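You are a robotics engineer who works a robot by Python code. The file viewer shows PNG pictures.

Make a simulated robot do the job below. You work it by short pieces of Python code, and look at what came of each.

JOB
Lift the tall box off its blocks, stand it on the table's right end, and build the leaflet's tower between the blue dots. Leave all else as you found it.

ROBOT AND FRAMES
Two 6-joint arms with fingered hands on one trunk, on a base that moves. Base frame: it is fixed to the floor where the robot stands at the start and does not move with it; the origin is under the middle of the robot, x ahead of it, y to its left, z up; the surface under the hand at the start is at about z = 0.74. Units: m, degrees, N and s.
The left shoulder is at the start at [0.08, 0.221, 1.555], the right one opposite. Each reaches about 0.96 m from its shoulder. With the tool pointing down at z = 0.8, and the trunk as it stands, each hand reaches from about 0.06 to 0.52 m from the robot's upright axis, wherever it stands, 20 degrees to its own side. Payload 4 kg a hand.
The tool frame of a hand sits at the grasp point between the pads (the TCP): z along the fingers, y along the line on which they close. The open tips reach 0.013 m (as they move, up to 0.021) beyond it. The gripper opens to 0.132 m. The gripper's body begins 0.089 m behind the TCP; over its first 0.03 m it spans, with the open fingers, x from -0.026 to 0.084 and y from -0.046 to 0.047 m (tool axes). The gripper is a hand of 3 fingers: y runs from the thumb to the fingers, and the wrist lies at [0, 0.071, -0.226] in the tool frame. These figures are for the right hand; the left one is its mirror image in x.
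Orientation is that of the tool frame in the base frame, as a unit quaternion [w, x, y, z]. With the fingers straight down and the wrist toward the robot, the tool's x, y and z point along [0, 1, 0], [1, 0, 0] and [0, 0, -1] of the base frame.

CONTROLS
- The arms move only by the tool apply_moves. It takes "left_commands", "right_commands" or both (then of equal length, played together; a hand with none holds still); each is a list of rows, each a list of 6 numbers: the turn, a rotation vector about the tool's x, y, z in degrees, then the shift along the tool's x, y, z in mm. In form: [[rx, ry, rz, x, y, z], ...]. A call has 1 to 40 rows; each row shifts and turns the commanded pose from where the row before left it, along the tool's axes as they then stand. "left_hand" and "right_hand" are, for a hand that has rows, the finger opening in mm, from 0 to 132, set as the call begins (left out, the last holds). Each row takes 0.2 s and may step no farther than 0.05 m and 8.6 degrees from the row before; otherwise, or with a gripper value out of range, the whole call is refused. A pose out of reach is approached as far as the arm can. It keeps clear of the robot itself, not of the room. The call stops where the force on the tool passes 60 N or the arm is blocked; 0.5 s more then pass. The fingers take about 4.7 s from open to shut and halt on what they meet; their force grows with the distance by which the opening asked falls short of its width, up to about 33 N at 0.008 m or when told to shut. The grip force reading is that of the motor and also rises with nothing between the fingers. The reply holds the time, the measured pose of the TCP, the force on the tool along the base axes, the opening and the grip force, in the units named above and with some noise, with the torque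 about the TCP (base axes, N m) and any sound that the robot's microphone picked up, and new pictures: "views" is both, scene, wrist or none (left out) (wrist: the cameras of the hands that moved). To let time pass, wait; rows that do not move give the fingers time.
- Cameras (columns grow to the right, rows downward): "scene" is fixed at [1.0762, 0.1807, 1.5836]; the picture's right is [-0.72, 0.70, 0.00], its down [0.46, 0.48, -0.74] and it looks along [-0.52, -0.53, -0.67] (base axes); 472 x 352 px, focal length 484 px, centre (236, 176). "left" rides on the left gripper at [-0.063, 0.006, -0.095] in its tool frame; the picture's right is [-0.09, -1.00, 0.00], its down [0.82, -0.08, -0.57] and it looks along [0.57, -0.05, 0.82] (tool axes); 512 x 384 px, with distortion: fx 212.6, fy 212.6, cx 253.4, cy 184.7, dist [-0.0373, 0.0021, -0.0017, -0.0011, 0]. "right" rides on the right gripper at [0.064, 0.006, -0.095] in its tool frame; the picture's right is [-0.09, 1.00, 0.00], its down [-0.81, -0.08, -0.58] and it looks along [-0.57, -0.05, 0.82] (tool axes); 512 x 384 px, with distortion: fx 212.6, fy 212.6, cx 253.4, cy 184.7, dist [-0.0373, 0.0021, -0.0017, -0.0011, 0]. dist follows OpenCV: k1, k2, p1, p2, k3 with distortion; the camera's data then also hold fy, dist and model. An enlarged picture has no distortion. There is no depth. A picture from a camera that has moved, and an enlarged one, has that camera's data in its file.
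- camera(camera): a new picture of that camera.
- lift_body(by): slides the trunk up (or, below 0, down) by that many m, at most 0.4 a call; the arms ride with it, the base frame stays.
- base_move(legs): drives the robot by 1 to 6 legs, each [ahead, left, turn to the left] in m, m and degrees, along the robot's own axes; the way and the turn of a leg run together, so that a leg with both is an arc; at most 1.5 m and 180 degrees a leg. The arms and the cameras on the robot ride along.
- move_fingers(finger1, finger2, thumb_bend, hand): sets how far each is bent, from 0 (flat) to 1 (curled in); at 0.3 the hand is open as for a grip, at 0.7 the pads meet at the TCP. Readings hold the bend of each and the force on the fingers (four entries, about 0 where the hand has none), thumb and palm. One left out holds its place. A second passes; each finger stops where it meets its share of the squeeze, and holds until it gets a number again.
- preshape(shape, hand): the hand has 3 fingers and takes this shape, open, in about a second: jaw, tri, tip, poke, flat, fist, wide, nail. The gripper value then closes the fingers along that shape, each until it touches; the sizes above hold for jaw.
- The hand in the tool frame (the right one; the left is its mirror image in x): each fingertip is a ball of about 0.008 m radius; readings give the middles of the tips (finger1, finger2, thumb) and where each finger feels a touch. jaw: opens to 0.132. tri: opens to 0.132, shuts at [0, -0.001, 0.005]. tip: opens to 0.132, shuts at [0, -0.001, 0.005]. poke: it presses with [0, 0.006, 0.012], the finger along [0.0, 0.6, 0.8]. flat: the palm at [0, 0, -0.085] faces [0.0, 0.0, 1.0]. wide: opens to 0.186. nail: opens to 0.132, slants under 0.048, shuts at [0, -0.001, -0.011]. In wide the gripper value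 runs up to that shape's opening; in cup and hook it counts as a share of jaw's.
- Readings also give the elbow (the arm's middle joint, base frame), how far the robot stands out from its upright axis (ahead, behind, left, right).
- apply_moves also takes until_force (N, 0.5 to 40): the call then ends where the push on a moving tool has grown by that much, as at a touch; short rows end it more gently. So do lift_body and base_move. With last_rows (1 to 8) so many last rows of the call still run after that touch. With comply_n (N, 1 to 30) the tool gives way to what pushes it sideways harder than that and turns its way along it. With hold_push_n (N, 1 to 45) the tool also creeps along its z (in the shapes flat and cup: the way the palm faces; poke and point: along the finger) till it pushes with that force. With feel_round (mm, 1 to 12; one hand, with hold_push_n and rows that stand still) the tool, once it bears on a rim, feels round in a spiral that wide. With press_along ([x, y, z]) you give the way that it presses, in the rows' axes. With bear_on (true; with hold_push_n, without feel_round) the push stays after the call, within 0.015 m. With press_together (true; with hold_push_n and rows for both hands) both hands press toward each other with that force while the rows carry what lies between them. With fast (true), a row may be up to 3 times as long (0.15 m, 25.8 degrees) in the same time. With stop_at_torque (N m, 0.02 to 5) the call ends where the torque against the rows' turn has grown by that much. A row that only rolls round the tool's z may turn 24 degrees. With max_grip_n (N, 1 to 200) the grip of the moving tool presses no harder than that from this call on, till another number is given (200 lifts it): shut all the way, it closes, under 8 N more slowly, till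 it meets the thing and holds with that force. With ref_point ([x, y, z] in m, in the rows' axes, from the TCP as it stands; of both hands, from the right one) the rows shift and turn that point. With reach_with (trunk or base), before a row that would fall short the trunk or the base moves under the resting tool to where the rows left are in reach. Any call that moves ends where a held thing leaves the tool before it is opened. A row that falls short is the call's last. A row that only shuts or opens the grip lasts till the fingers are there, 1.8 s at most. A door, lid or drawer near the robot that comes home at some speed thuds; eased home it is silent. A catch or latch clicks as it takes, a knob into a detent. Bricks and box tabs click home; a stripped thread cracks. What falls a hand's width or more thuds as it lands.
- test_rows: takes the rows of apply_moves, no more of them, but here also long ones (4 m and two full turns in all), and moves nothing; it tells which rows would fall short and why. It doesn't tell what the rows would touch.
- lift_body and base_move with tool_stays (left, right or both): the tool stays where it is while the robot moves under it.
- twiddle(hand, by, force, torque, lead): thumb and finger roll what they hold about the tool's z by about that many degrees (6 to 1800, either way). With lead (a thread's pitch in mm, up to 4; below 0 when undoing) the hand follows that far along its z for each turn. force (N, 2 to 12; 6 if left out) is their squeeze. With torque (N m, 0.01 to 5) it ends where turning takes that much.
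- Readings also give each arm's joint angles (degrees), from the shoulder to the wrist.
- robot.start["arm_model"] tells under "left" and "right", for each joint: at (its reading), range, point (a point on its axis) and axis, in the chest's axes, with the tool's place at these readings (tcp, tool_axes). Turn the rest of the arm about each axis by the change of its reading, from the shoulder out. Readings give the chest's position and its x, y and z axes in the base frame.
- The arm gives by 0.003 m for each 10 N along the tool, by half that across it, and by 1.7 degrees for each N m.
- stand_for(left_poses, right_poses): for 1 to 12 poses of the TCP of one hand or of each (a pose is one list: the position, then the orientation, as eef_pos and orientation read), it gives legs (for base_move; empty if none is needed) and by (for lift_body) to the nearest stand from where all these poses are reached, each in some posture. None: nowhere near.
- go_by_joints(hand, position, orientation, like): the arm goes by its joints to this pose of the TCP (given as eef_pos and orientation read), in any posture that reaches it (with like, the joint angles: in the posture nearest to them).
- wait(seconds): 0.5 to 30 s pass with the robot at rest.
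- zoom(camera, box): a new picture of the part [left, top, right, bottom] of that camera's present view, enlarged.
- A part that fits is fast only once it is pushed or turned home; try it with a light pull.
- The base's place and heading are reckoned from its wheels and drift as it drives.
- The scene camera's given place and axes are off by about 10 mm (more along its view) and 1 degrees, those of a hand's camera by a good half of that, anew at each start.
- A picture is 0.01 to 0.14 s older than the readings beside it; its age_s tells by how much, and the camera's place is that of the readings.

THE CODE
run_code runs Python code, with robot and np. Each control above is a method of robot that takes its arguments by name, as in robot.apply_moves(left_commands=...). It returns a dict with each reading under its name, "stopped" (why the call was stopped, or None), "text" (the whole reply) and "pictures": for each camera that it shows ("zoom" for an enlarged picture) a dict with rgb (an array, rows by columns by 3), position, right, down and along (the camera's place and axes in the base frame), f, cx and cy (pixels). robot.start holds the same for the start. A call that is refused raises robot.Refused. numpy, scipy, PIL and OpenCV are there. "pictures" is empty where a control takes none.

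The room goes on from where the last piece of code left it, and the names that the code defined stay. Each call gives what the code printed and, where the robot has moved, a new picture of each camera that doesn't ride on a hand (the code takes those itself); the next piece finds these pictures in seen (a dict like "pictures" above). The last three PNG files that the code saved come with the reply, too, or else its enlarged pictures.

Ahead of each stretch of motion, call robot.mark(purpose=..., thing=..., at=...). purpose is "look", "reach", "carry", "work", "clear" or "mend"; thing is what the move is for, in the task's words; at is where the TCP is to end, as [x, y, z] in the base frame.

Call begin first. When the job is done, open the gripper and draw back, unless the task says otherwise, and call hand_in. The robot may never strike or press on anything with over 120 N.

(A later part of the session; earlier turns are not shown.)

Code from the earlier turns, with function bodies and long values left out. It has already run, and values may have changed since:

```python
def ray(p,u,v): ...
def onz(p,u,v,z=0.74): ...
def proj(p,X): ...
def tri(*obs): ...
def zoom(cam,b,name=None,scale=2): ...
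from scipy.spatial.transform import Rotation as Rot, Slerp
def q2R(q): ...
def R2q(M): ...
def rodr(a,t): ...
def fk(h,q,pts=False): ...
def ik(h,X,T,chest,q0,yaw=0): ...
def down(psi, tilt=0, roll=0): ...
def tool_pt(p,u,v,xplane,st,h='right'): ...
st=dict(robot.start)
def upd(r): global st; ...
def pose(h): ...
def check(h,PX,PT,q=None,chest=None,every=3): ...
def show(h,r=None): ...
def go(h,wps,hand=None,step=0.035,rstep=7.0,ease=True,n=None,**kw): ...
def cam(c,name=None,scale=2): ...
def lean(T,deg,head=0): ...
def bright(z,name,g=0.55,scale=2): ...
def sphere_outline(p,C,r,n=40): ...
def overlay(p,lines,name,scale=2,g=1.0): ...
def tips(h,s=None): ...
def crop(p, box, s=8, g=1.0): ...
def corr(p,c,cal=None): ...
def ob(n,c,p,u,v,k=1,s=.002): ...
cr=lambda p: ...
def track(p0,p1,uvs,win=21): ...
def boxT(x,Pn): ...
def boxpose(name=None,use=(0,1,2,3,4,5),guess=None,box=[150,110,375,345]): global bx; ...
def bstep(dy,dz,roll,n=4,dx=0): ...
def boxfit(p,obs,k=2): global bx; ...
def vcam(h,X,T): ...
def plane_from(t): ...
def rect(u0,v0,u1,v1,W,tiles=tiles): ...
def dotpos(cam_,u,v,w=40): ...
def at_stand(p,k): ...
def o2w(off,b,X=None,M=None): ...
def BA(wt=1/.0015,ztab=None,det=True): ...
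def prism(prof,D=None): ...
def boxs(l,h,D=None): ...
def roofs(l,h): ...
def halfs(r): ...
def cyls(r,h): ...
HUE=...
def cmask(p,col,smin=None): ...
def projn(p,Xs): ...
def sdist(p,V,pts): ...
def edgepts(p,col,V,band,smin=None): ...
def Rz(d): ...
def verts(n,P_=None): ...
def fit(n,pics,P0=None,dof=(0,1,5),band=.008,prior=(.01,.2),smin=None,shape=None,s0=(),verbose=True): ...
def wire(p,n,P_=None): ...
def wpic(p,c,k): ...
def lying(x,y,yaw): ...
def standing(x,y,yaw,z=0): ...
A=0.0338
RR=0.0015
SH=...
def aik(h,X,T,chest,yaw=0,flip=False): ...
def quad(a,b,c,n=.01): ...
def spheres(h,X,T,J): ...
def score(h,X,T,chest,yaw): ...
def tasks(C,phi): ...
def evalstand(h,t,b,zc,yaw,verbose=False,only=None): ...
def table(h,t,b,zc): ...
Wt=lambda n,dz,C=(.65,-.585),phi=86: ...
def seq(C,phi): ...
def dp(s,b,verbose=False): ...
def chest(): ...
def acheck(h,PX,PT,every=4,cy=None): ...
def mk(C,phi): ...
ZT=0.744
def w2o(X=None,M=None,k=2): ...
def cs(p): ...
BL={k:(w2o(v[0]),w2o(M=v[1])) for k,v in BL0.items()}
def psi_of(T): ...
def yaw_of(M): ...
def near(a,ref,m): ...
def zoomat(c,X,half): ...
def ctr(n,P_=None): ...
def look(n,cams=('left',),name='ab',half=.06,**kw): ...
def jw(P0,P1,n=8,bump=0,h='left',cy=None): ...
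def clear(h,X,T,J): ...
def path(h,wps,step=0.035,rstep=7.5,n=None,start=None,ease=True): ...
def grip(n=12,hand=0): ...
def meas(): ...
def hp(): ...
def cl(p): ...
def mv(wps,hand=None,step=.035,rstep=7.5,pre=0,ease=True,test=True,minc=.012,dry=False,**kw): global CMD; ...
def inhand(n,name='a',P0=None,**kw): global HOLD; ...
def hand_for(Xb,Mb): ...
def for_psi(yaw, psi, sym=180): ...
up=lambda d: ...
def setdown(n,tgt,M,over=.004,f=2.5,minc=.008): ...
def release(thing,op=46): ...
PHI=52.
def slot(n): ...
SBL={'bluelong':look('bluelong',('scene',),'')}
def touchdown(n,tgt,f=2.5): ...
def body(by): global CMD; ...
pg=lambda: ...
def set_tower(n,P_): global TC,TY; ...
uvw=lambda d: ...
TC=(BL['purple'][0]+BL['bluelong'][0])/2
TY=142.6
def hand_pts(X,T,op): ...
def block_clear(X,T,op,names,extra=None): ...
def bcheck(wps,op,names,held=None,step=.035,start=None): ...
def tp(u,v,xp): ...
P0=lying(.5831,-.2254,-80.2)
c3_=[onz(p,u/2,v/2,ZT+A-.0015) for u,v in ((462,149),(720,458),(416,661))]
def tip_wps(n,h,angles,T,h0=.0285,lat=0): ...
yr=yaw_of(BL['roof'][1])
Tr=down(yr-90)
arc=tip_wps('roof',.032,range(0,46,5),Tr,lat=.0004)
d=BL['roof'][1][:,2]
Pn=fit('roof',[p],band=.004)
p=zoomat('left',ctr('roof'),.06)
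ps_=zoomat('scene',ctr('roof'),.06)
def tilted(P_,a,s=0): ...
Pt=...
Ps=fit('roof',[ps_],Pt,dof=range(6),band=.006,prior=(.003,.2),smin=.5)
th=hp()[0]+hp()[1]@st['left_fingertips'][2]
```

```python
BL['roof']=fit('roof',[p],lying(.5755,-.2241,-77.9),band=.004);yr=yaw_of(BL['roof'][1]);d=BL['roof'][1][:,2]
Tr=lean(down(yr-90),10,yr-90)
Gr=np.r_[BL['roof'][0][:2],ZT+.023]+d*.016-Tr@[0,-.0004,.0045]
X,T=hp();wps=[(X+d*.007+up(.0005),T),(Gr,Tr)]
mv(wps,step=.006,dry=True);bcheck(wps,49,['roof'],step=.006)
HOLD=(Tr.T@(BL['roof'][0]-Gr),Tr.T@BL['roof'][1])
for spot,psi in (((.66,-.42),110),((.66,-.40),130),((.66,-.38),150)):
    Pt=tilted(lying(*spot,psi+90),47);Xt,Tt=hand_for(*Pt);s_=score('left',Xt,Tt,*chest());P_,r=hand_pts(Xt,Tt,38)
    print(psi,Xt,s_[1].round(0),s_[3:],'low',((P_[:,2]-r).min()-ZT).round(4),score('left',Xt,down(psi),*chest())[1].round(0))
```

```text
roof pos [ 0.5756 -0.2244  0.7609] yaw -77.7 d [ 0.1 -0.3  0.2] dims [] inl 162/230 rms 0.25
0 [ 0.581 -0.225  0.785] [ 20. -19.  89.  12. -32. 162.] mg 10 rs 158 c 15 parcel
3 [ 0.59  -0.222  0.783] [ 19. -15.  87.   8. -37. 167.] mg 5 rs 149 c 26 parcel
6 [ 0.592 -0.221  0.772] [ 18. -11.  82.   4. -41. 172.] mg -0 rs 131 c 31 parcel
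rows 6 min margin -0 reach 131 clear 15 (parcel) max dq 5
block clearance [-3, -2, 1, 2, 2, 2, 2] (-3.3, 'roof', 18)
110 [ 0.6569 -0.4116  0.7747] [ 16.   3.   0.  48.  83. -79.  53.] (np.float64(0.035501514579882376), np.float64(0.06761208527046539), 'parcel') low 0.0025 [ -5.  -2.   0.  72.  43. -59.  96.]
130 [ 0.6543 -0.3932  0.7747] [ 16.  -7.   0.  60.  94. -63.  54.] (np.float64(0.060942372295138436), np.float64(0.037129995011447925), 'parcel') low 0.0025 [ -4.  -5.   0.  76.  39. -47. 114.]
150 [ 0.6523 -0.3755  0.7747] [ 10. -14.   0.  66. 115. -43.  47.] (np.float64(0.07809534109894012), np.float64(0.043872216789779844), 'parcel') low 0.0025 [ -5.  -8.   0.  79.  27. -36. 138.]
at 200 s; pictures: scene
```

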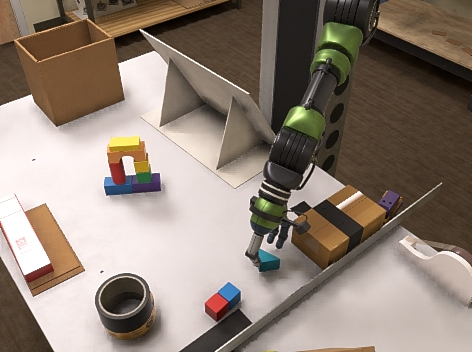

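```python
Tr=lean(lean(down(yr-90.5),10,yr-90),2,yr)
Gr=np.r_[BL['roof'][0][:2],ZT+.0235]+d*.016-Tr@[0,-.0004,.0045]
robot.mark(purpose='reach',thing='teal roof',at=Gr.tolist())
mv([(X+d*.007+up(.0005),T),(Gr,Tr)],step=.006)
p=zoomat('left',ctr('roof'),.06);Pn=fit('roof',[p],band=.004);th=hp()[0]+hp()[1]@st['left_fingertips'][2];e=Pn[1].T@(th-Pn[0]);print('thumb in roof frame',e)
if abs(e[0])<.0015:
    grip(6)
    inhand('roof',P0=Pn,band=.005);print(st.get('left_touch'))
else: overlay(p,wire(p,'roof',Pn),'a')
```

```text
rows 6 min margin 4 reach 131 clear 15 (parcel) max dq 5
t 201.7 at [ 0.5916 -0.2208  0.772 ] err [-0.1 -1.   0.5] [ 0.   0.3 -0.1] F [-0.2, -0.3, 0.0] open 0.048 ff [0.1, 0.0, 0.0, 0.1, 0.0, 0.0] q7 167.1 chest z 1.5296 None
roof pos [ 0.5764 -0.2242  0.7609] yaw -77.4 d [0.7 0.3 0.3] dims [] inl 214/217 rms 0.27
thumb in roof frame [ 0.0005 -0.0016  0.0481]
t 203.1 open 0.0299 ff [2.7, 3.3, 0.1, 0.0, 5.9, 0.1] tips [[-0.0116, 0.0231, 0.005], [0.0125, 0.0221, 0.0055], [0.0004, -0.0244, 0.0037]] F [0.1, 0.0, -0.8] None
roof pos [ 0.5769 -0.2247  0.7608] yaw -77.2 d [ 0.5 -0.5  0.   1.  -0.7  0.3] dims [] inl 171/210 rms 0.16
 hold [ 0.4 13.1 13.7] tilt in world [-12.7  55.9   0. ]
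[[-0.012, 0.0169, 0.0047], [0.0112, 0.0163, 0.004], [-0.0002, -0.0166, 0.0046]]
at 203 s; pictures: scene, a.png
```

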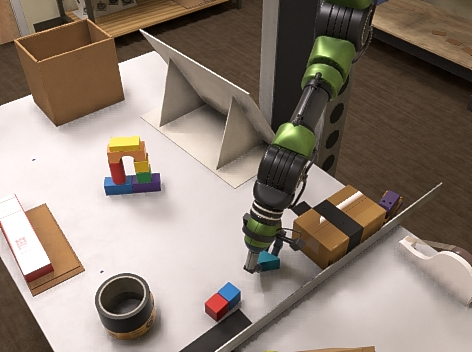

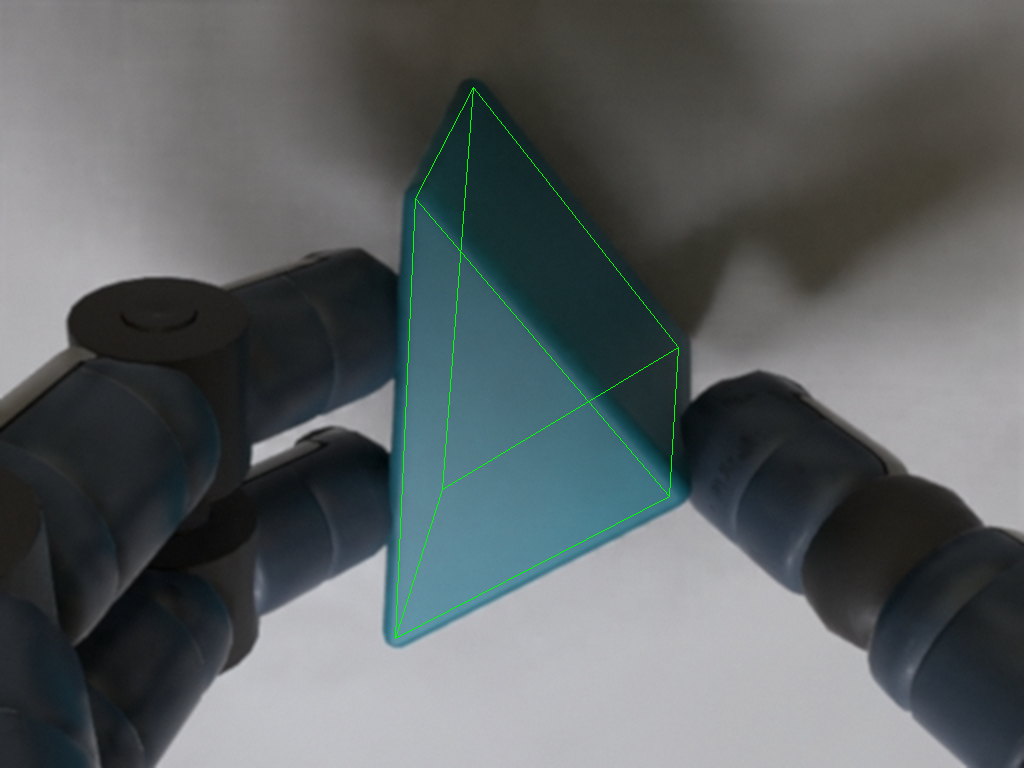

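```python
Pt=tilted(lying(.66,-.42,115+90),47);Xt,Tt=hand_for(*Pt);X,T=hp()
robot.mark(purpose='carry',thing='teal roof',at=Xt.tolist())
wps=[(X+up(.015),Rz(-3)@T,.008),([.635,-.33,.805],Slerp([0,1],Rot.from_matrix([T,Tt]))(.55).as_matrix()),(Xt+up(.012),Tt)]
bcheck(wps,32,['red','blue','bluelong','purple'],'roof')
mv(wps,step=.03)
inhand('roof',band=.005);print('tilt',np.degrees(np.arcsin(BL['roof'][1][2,2])))
print([(HOLD[1].T@(np.array(t)-HOLD[0])*1000).round(1) for t in st['left_fingertips']])
```

```text
block clearance [24, 25, 30, 36, 36, 39, 36, 44, 54, 55, 64, 63, 62, 64, 72, 68, 70] (24.2, 'blue', 22)
rows 16 min margin 4 reach 51 clear 31 (parcel) max dq 13
t 207.0 at [ 0.6566 -0.4113  0.7867] err [ 0.3 -1.   0.7] [-0.3  0.1 -0.1] F [-0.2, 0.0, 0.3] open 0.0297 ff [2.6, 3.3, 0.1, 0.1, 5.9, 0.1] q7 57.9 chest z 1.5296 None
roof pos [ 0.6547 -0.4095  0.7676] yaw -154.8 d [-0.2 -0.2 -0.4  0.3 -0.1  0.3] dims [] inl 171/210 rms 0.16
 hold [ 0.6 13.2 14.1] tilt in world [35.4 16.6 -0. ]
tilt 46.9036421306927
[array([-13. , -10. ,  -7.8]), array([ 11.2, -10.7,  -7.4]), array([ 0.3, -3.2, 38.9])]
at 207 s; pictures: scene, a.png
```

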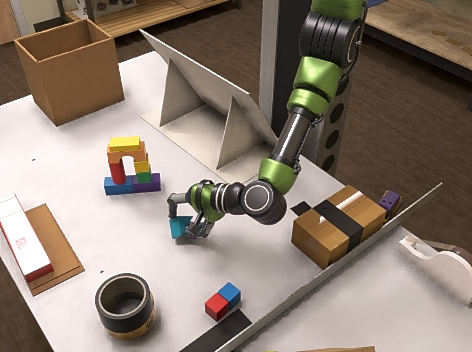

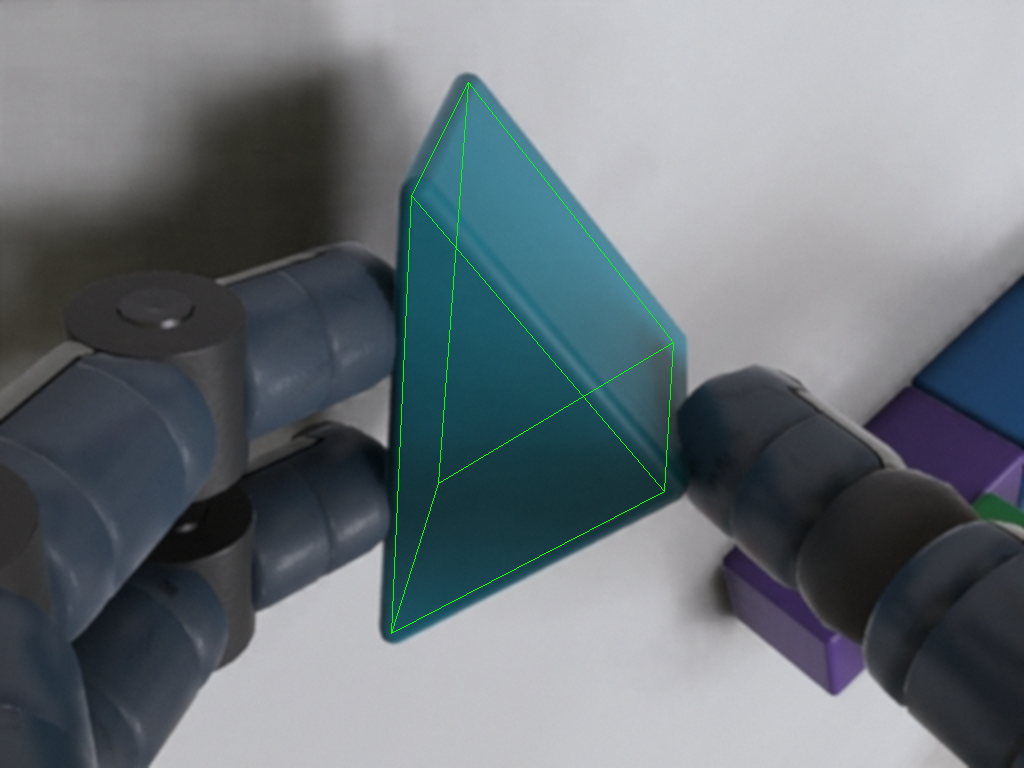

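```python
def tip_release(n,thing):
    X,T=hp();low=verts(n,(X+T@HOLD[0],T@HOLD[1]))[:,2].min()-RR-ZT
    mv([(X-up(low-.003),T)],step=.006,minc=0)
    mv([(X-up(low+.005),T)],step=.0015,ease=False,test=False,until_force=2)
    X,T=hp();P_=(X+T@HOLD[0],T@HOLD[1]);print('edge z mm',(verts(n,P_)[:,2].min()-RR-ZT)*1000);assert st['stopped']
    release(thing,int(st['left_opening']*1000+9))
    hd=T[:,1].copy();hd[2]=0;hd/=np.linalg.norm(hd)
    robot.mark(purpose='clear',thing=thing,at=(X+hd*.017+up(.012)).tolist())
    mv([(X+hd*.004+up(.005),T),(X+hd*.017+up(.012),T)],step=.007,ease=False,hand=58,minc=0)
    piv=P_[0]+P_[1]@[0,A/2,0];BL[n]=(np.r_[piv[:2],ZT]+hd*A/2,Rz(yaw_of(P_[1])))
tip_release('roof','teal roof')
p=zoomat('left',ctr('roof'),.07);ps_=zoomat('scene',ctr('roof'),.07);overlay(p,wire(p,'roof'),'a');overlay(ps_,wire(ps_,'roof'),'b')
```

```text
rows 4 min margin 38 reach 42 clear 69 (parcel) max dq 1
t 208.0 at [ 0.6566 -0.4113  0.7771] err [ 0.4 -0.3  0.2] [-0.2  0.  -0. ] F [1.0, -0.3, -0.2] open 0.0297 ff [2.7, 3.3, 0.0, 0.1, 5.9, 0.0] q7 55.3 chest z 1.5301 None
t 209.5 at [ 0.6566 -0.4113  0.774 ] err [ 0.3 -0.3  4.9] [-0.2  0.1 -0. ] F [0.4, 0.1, -0.2] open 0.0297 ff [3.0, 3.4, 0.0, 0.0, 6.1, 0.0] q7 54.7 chest z 1.5301 stopped in row 5 (left hand): the force on the tool changed by as much as was asked; the commanded pose now lies on the row's line, as far along as the tool got
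edge z mm -0.14431058918962236
t 210.4 open 0.0356 [0.1, 0.0, 0.0, 0.1, 0.0, 0.1] None
rows 4 min margin 36 reach 39 clear 67 (parcel) max dq 2
t 211.8 at [ 0.6499 -0.3956  0.786 ] err [-0.5 -0.6  1.3] [-0.1 -0.1  0.2] F [0.5, 0.2, 0.0] open 0.0567 ff [0.1, 0.0, 0.0, 0.0, 0.0, 0.0] q7 57.5 chest z 1.5301 None
at 212 s; pictures: scene, a.png, b.png
```

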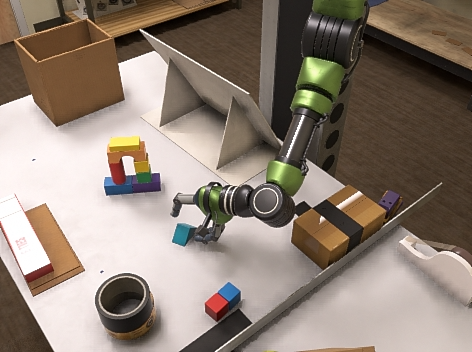

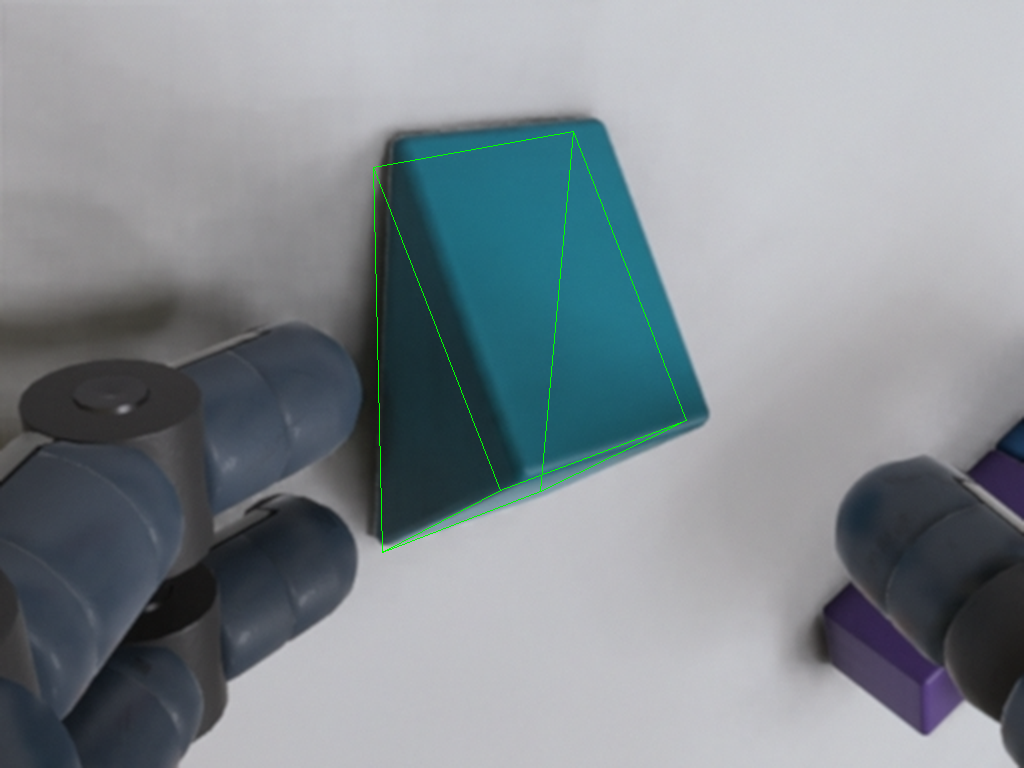

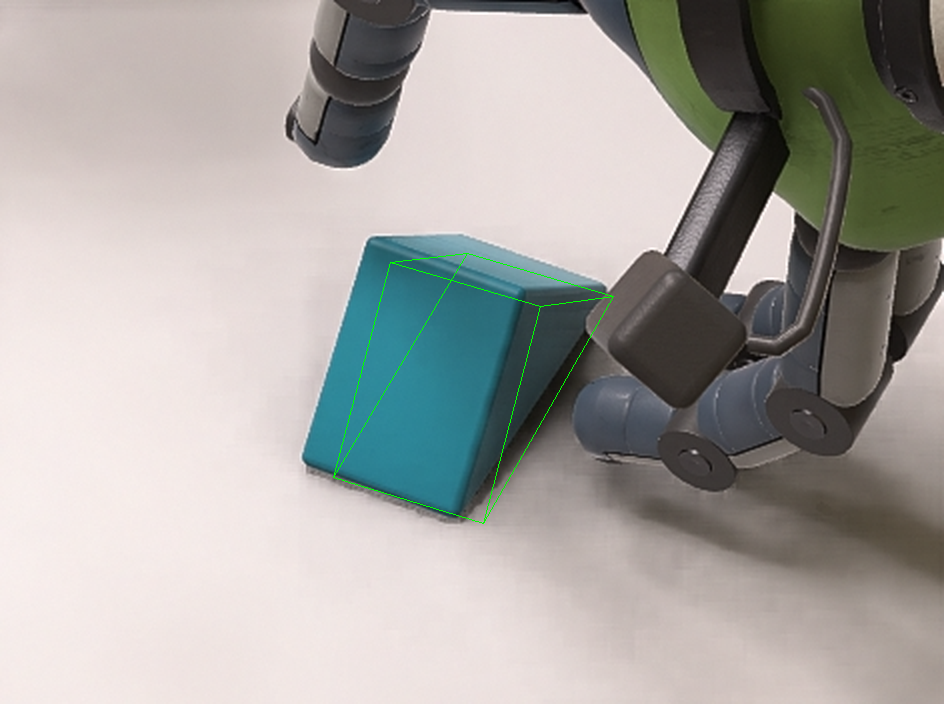

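```python
HUE['teal']=(190,13,.3)
P1_=fit('roof',[p],band=.008);P1_=fit('roof',[p],P1_,band=.004);Ps=fit('roof',[ps_],P1_,band=.005);BL['roof']=P1_
ps=near(yaw_of(BL['roof'][1])+90,115,180);g=BL['roof'][0]+up(.018);X,T=hp()
Tm=Slerp([0,1],Rot.from_matrix([T,down(ps)]))(.5).as_matrix()
wps=[(g+up(.014)+(X-g)*[.3,.3,0],Tm),(g,down(ps))]
bcheck(wps,57,['roof'],step=.008)
rows,PX,PT=path('left',wps,.008,start=hp());assert min(block_clear(a,b,57,['roof'])[0] for a,b in zip(PX,PT))>3
robot.mark(purpose='reach',thing='teal roof',at=g.tolist())
mv(wps,step=.008)
Pn=look('roof',band=.005);e=down(ps).T@(Pn[0]-hp()[0]);print(e)
assert abs(e[0])<.0025
grip(8)
inhand('roof',P0=Pn,band=.005)
BL['plank']=SBL['plank']
Xt,Tt=hand_for(slot('roof'),for_psi(TY,PHI));X,T=hp()
robot.mark(purpose='carry',thing='teal roof',at=Xt.tolist())
wps=[(X+up(.025),T,.013),([.655,-.47,.885],down(88)),([.652,-.56,.935],down(62)),(Xt+up(.02),Tt,.025)]
bcheck(wps,34,['arch','plank','red','blue'],'roof')
mv(wps)
inhand('roof',name=None,band=.005)
p=zoomat('left',slot('roof'),.07);Pa=fit('plank',[p],dof=(0,1,2,5),band=.005);overlay(p,wire(p,'roof')+wire(p,'plank',Pa),'a')
Ps=look('roof',('scene',),'b',band=.005);print('hand',uvw(BL['roof'][0]-Pa[0]),'scene',uvw(Ps[0]-SBL['plank'][0]))
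```

```text
roof pos [ 0.6555 -0.4064  0.744 ] yaw -157.7 d [ 2.1 -1.2 -2.9] dims [] inl 170/203 rms 0.29
roof pos [ 0.6555 -0.4063  0.744 ] yaw -157.8 d [ 0.   0.  -0.1] dims [] inl 171/203 rms 0.29
roof pos [ 0.6537 -0.41    0.744 ] yaw -158.0 d [-1.7 -3.7 -0.2] dims [] inl 82/113 rms 0.14
block clearance [11, 10, 6, 5, 8, 10, 10, 11] (4.7, 'roof', 18)
rows 7 min margin 36 reach 50 clear 53 (rolls) max dq 8
t 213.7 at [ 0.6555 -0.4063  0.762 ] err [ 0.7 -0.1  0.2] [ 0.3 -0.1  0.4] F [-0.5, 0.2, -0.1] open 0.0566 ff [0.0, 0.0, 0.0, 0.0, 0.0, 0.0] q7 95.8 chest z 1.5301 None
roof pos [ 0.6551 -0.4101  0.744 ] yaw -157.8 d [-0.4 -3.8 -0. ] dims [] inl 172/229 rms 0.23
[ 0.0018 -0.0033  0.018 ]
t 215.2 open 0.0306 ff [3.9, 4.0, 0.0, 0.0, 7.8, 0.1] tips [[-0.0115, 0.0232, 0.0047], [0.0121, 0.0234, 0.005], [-0.0002, -0.0233, 0.0051]] F [0.3, -0.6, 0.4] None
roof pos [ 0.6551 -0.4072  0.7446] yaw -157.0 d [-0.6  2.9  0.6 -0.1 -2.9  0.7] dims [] inl 193/235 rms 0.30
 hold [ 0.7 -0.6 17.4] tilt in world [-0.1 -2.9  0. ]
block clearance [108, 108, 108, 108, 103, 86, 67, 46, 36, 26, 23, 20, 20, 19, 19] (19.0, 'plank', 33)
rows 14 min margin 17 reach 88 clear 53 (rolls) max dq 7
t 218.6 at [ 0.6498 -0.6168  0.9335] err [-1.5 -1.4  0.2] [0.  0.1 0.1] F [-0.4, 0.0, -0.3] open 0.03 ff [4.1, 3.9, 0.0, 0.1, 7.9, 0.1] q7 90.3 chest z 1.5297 None
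roof pos [ 0.6487 -0.6166  0.916 ] yaw 142.1 d [-0.1  0.1 -0.2 -2.8 -2.  -0.5] dims [] inl 157/273 rms 0.31
 hold [ 0.2 -0.8 17.6] tilt in world [-2.8 -1.9  0. ]
plank pos [ 0.6497 -0.6172  0.8795] yaw -38.4 d [ 1.3 -2.2 -0.7 -0.1] dims [] inl 86/95 rms 0.14
roof pos [ 0.646  -0.6146  0.916 ] yaw 148.9 d [-2.7  1.9  6.7] dims [] inl 64/116 rms 0.22
hand [ 1.2  0.1 36.5] scene [ 2.1  1.2 35.8]
at 219 s; pictures: scene, a.png, b.png
```

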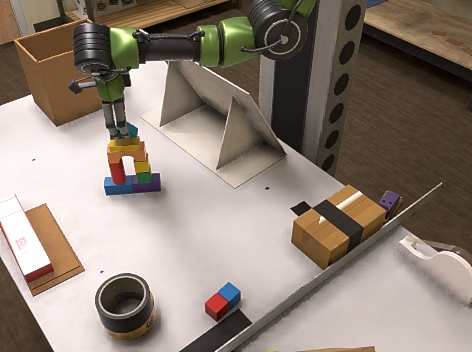

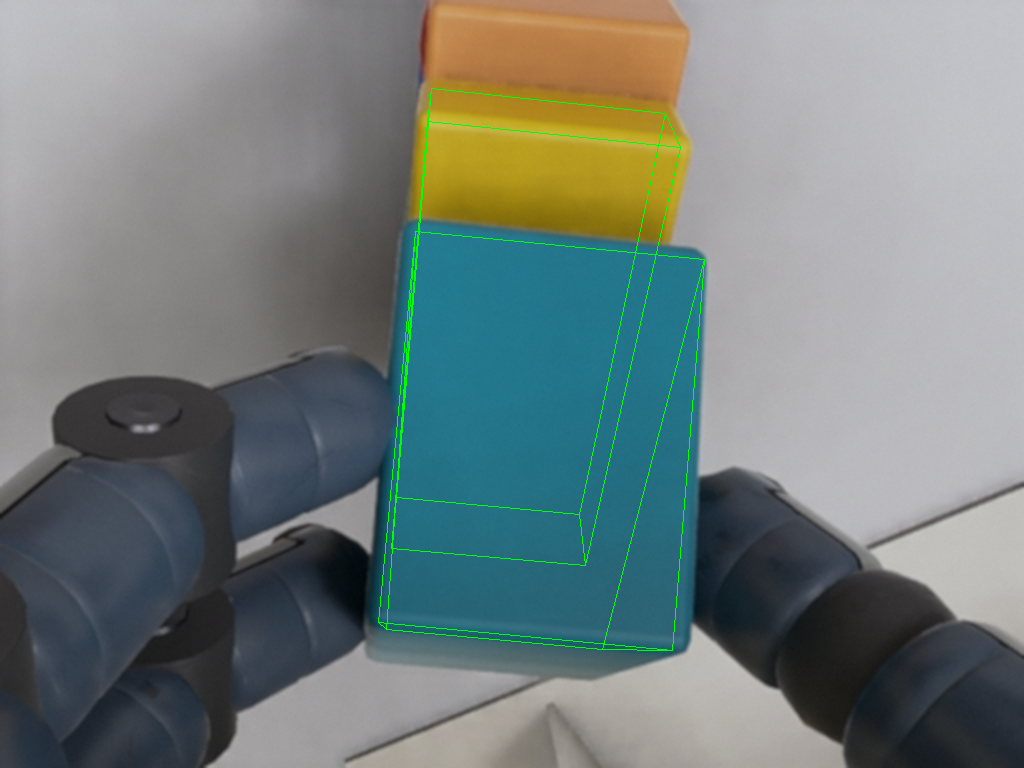

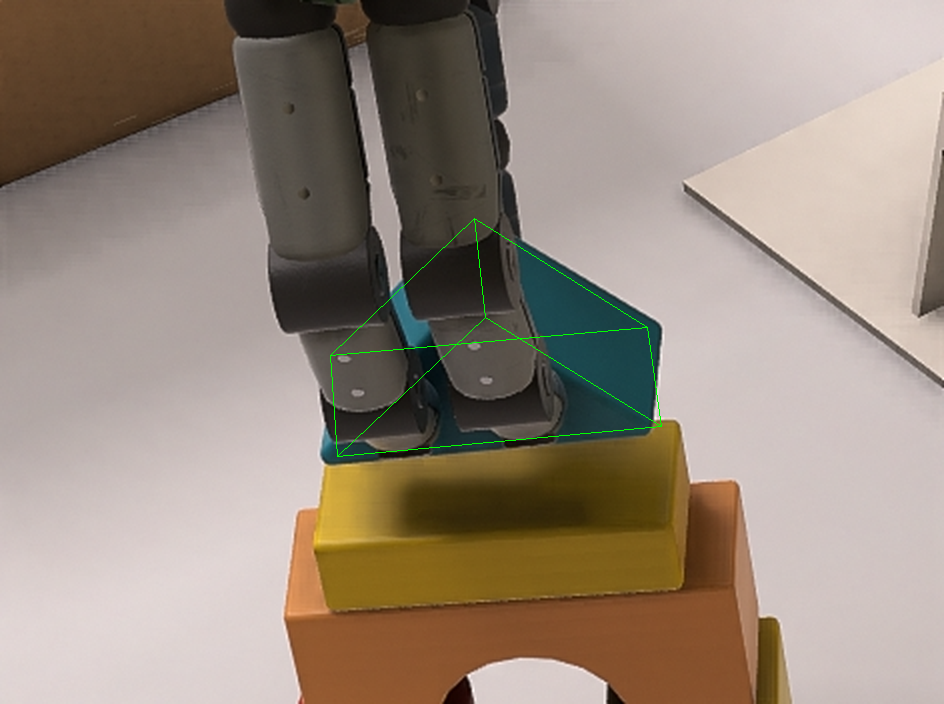

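```python
HUE['teal']=(192,20,.07)
X,T=hp();HOLD=(np.array([.0015,-.0005,.0178]),down(0).T@Rz(90))
p=inhand('roof',band=.003,prior=(.003,.03))
print('rel tilt',np.degrees(Rot.from_matrix(HOLD[1]@(down(0).T@Rz(90)).T).as_rotvec()))
ps_=zoomat('scene',ctr('roof'),.06);Ps=fit('roof',[ps_],dof=(0,1),band=.004,smin=.5);overlay(ps_,wire(ps_,'roof',Ps),'b')
print('hand',uvw(BL['roof'][0]-Pa[0]),'scene',uvw(Ps[0]-SBL['plank'][0]))
```

```text
roof pos [ 0.6481 -0.6151  0.916 ] yaw 141.1 d [ 0.2  0.4  0.2 -0.3 -0.3 -0.8] dims [] inl 193/227 rms 0.16
 hold [ 1.6 -0.1 17.6] tilt in world [ 2.3  1.1 -0. ]
rel tilt [-0.0184 -0.4106  0.8215]
roof pos [ 0.6464 -0.6148  0.916 ] yaw 141.1 d [-1.7  0.2] dims [] inl 43/54 rms 0.13
hand [ 2.6 -0.7 36.5] scene [ 1.7  1.2 35.8]
at 219 s; pictures: a.png, b.png
```

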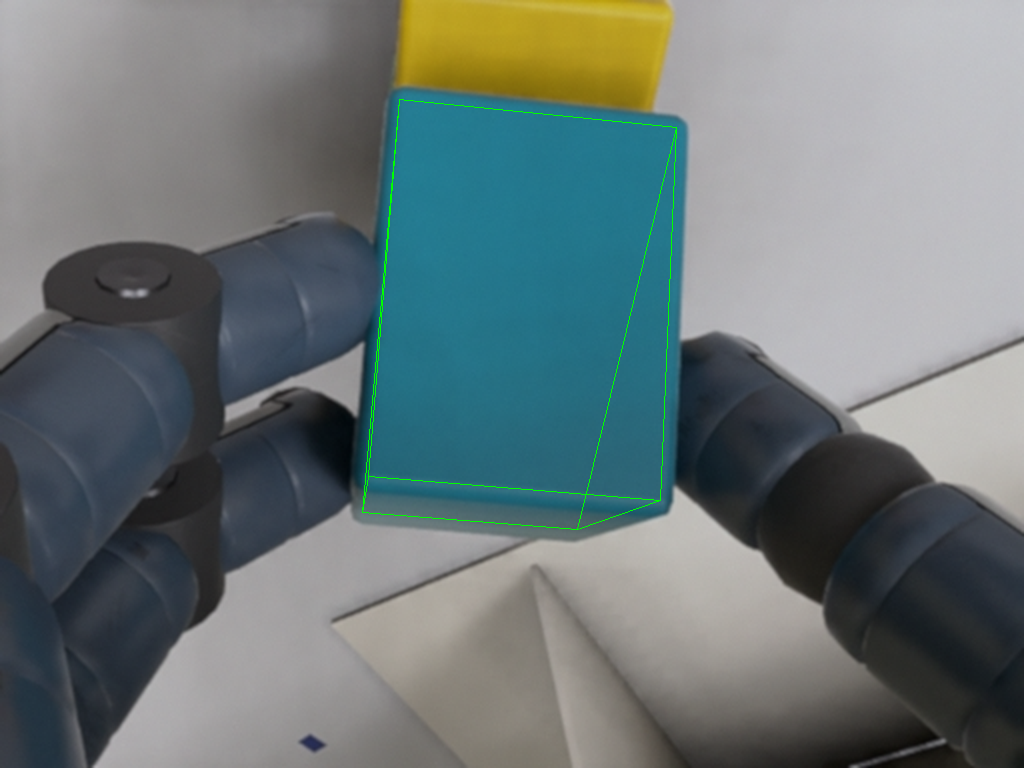

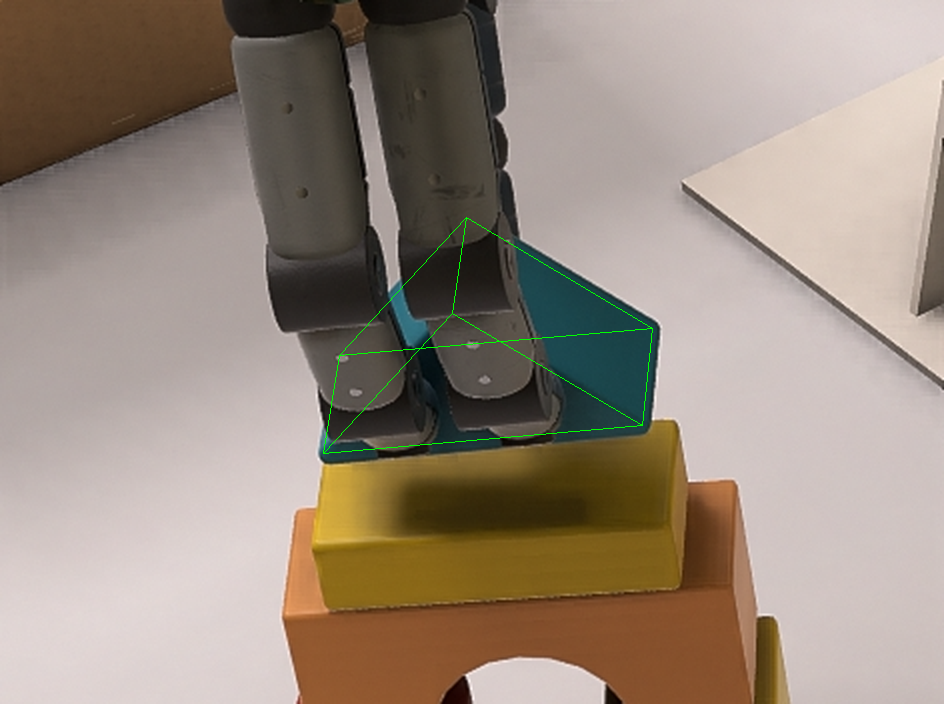

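```python
import inspect
print(hp()); print(HOLD); print(Pa); print(TC,TY,PHI)
for k,v in BL.items(): print(k,np.round(v[0],4),round(yaw_of(v[1]),1))
```

```text
(array([ 0.6498, -0.6168,  0.9335]), array([[-0.7869,  0.6166, -0.0249],
       [ 0.6153,  0.787 ,  0.0448],
       [ 0.0472,  0.0199, -0.9987]]))
(array([ 0.0016, -0.0001,  0.0176]), array([[ 0.9999,  0.0143,  0.0072],
       [ 0.0143, -0.9999, -0.0003],
       [ 0.0072,  0.0004, -1.    ]]))
(array([ 0.6497, -0.6172,  0.8795]), array([[ 0.7834,  0.6216,  0.    ],
       [-0.6216,  0.7834,  0.    ],
       [ 0.    ,  0.    ,  1.    ]]))
[ 0.6492 -0.6154  0.744 ] 142.6 52.0
green [ 0.6243 -0.5968  0.7778] -36.3
blue [ 0.7005 -0.2141  0.7439] 2.6
yellow [ 0.6256 -0.5967  0.8116] -126.8
red [ 0.7355 -0.2128  0.7439] 2.8
purple [ 0.6213 -0.5949  0.744 ] 142.7
plank [ 0.6485 -0.6149  0.8802] -38.3
cyl [ 0.6731 -0.6346  0.7778] -37.4
roof [ 0.6481 -0.6151  0.916 ] 141.1
arch [ 0.6471 -0.6166  0.8454] 142.1
half [0.368  0.2317 0.7609] 52.2
bluelong [ 0.677  -0.6359  0.744 ] -37.7
at 219 s; pictures: none, as the robot has not moved
```

```python
tgt=np.r_[Pa[0][:2],ZT+4.5*A]+Rz(TY)@[.0004,0,0]
M=for_psi(TY-.7,PHI)
print(tgt,hand_for(tgt,M)[0])
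robot.mark(purpose='carry',thing='teal roof',at=hand_for(tgt,M)[0].tolist())
setdown('roof',tgt,M,f=2.0)
p=zoomat('scene',TC+up(.11),.13);overlay(p,wire(p,'roof',BL['roof']),'a')
```

```text
[ 0.6494 -0.6169  0.8961] [ 0.6508 -0.6179  0.9137]
rows 4 min margin 16 reach 117 clear 86 (stand) max dq 1
t 220.4 at [ 0.6508 -0.6179  0.9177] err [-0.5 -0.1 -0.7] [ 0.3 -0.1 -0.2] F [0.1, 0.6, -0.8] open 0.03 ff [4.0, 4.0, 0.1, 0.0, 8.0, 0.0] q7 87.5 chest z 1.5297 None
t 221.8 at [ 0.6508 -0.6179  0.9148] err [1.  0.1 6.2] [ 0.4 -0.1 -0.2] F [1.7, -0.4, 0.4] open 0.0301 ff [4.2, 4.0, 0.0, 0.1, 8.3, 0.1] q7 87.0 chest z 1.5297 stopped in row 4 (left hand): the force on the tool changed by as much as was asked; the commanded pose now lies on the row's line, as far along as the tool got
block z err mm 1.2
at 222 s; pictures: scene, a.png
```

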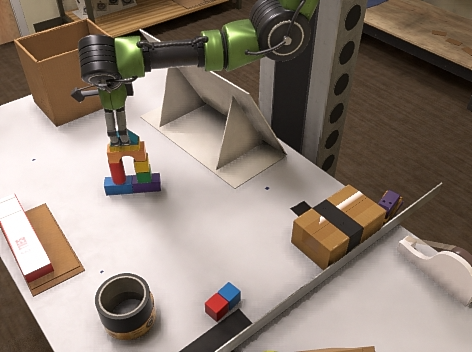

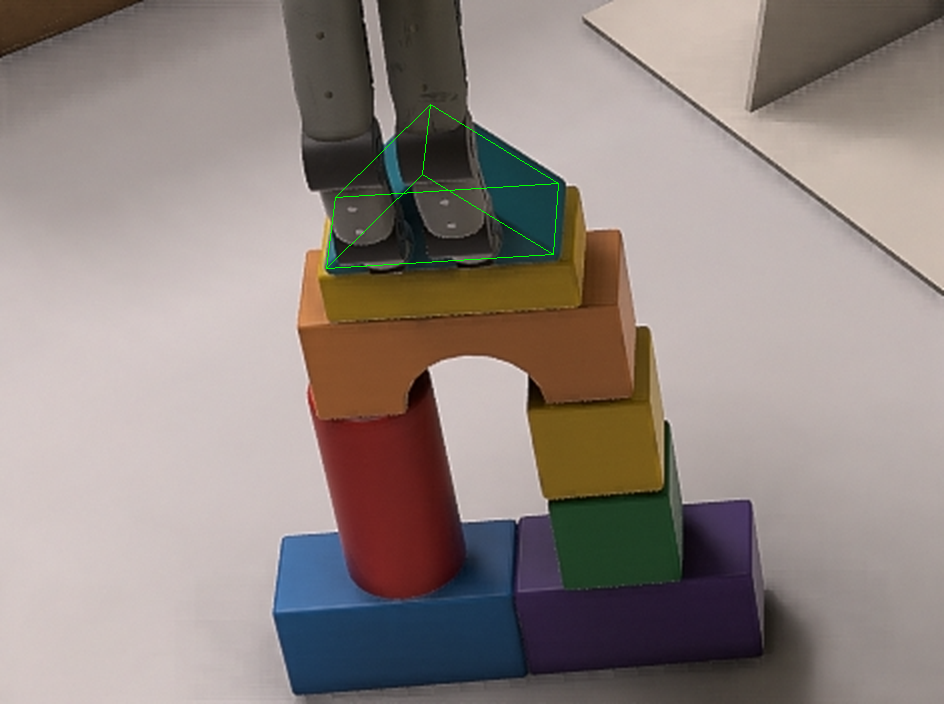

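```python
p=zoomat('left',tgt+up(.0),.045);overlay(p,[], 'a')
p2=zoomat('scene',tgt+up(.0),.05);overlay(p2,[], 'b')
print(st['left_contact_force'],meas()[0])
```

```text
[1.7, -0.4, 0.4] [ 0.6517 -0.6178  0.9148]
at 222 s; pictures: a.png, b.png
```

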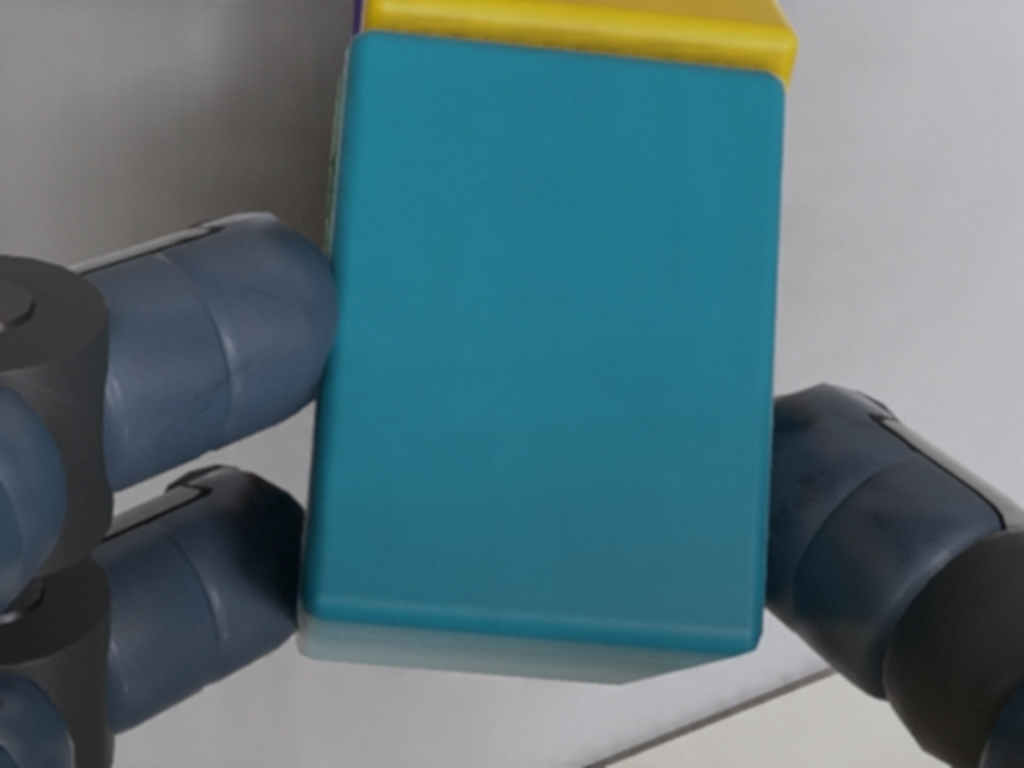

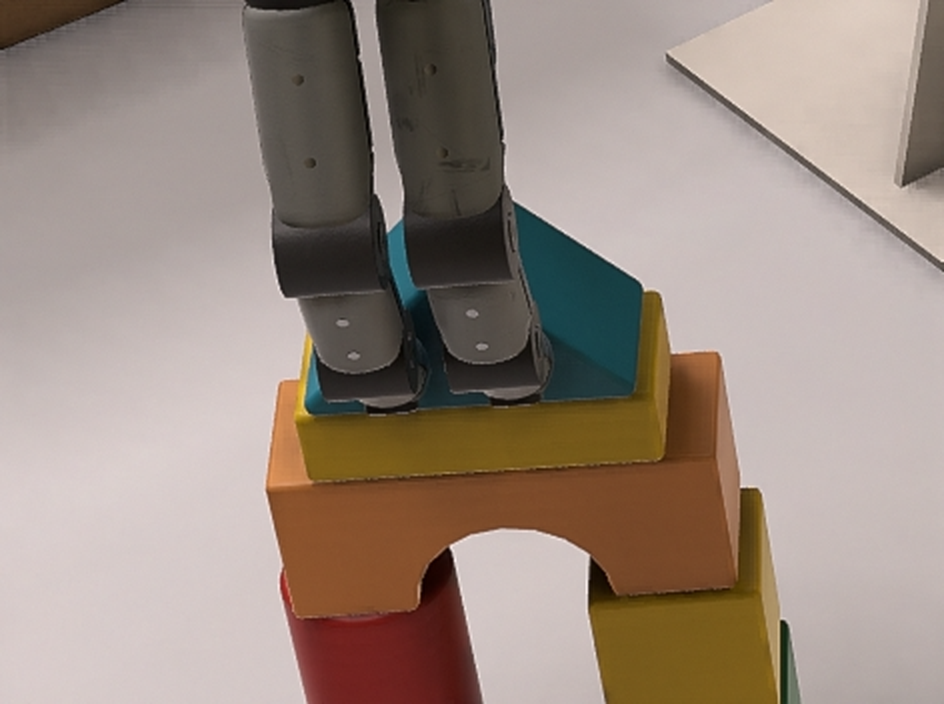

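```python
upd(robot.wait(seconds=.5));print(st['text'][:900])
```

```text
t: 222.3
left_eef_pos: [0.652, -0.617, 0.9152]
left_orientation: [-0.003, 0.322, 0.947, 0.004]
left_contact_force: [-0.1, -0.4, 0.1]
left_mean force: [-0.12, -0.03, -0.09]
left_wrist_torque: [0.0, -0.02, -0.04]
left_opening: 0.0301
left_grasp_force: 8.2
left_shape: jaw
left_bend: [0.61, 0.6, 0.61]
left_finger forces: [4.2, 4.1, 0.1, 0.0, 8.3, 0.0]
left_fingertips: [[-0.0123, 0.0223, 0.0051], [0.0121, 0.0234, 0.005], [-0.0002, -0.0233, 0.0051]]
left_touch: [[-0.0106, 0.0185, 0.0051], [0.0118, 0.0182, 0.0049], [-0.0005, -0.0157, 0.0039]]
left_joint angles: [-31.9, 13.1, 0.0, 77.8, 39.7, -94.2, 87.0]
left_elbow: [0.4074, -0.379, 1.1719]
right_eef_pos: [0.3101, -1.1884, 1.0228]
right_orientation: [0.002, 0.191, 0.982, 0.002]
right_contact_force: [0.5, 0.7, -0.2]
right_mean force: [-0.37, 0.0, -0.04]
right_wrist_torque: [-0.06, 0.02, -0.02]
right_opening: 0.1305
right_grasp_force: 0.1
right_s
at 222 s; pictures: scene
```

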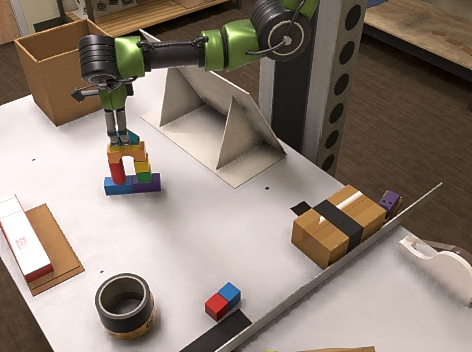

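```python
X,T=hp()
mv([(X-up(.003),T)],step=.001,ease=False,test=False,until_force=2.5)
X,T=hp();print((X+T@HOLD[0]-tgt)*1000)
p=zoomat('left',tgt+up(.0),.045);overlay(p,[], 'a')
p2=zoomat('scene',tgt+up(.0),.05);overlay(p2,[], 'b')
```

```text
t 223.4 at [ 0.6508 -0.6179  0.9148] err [0.5 0.4 2.9] [ 0.3 -0.1 -0.2] F [0.8, 0.0, 0.4] open 0.0301 ff [4.2, 4.0, 0.0, 0.1, 8.4, 0.0] q7 87.0 chest z 1.5297 stopped in row 3 (left hand): the force on the tool changed by as much as was asked; the commanded pose now lies on the row's line, as far along as the tool got
[0.    0.    1.101]
at 223 s; pictures: scene, a.png, b.png
```

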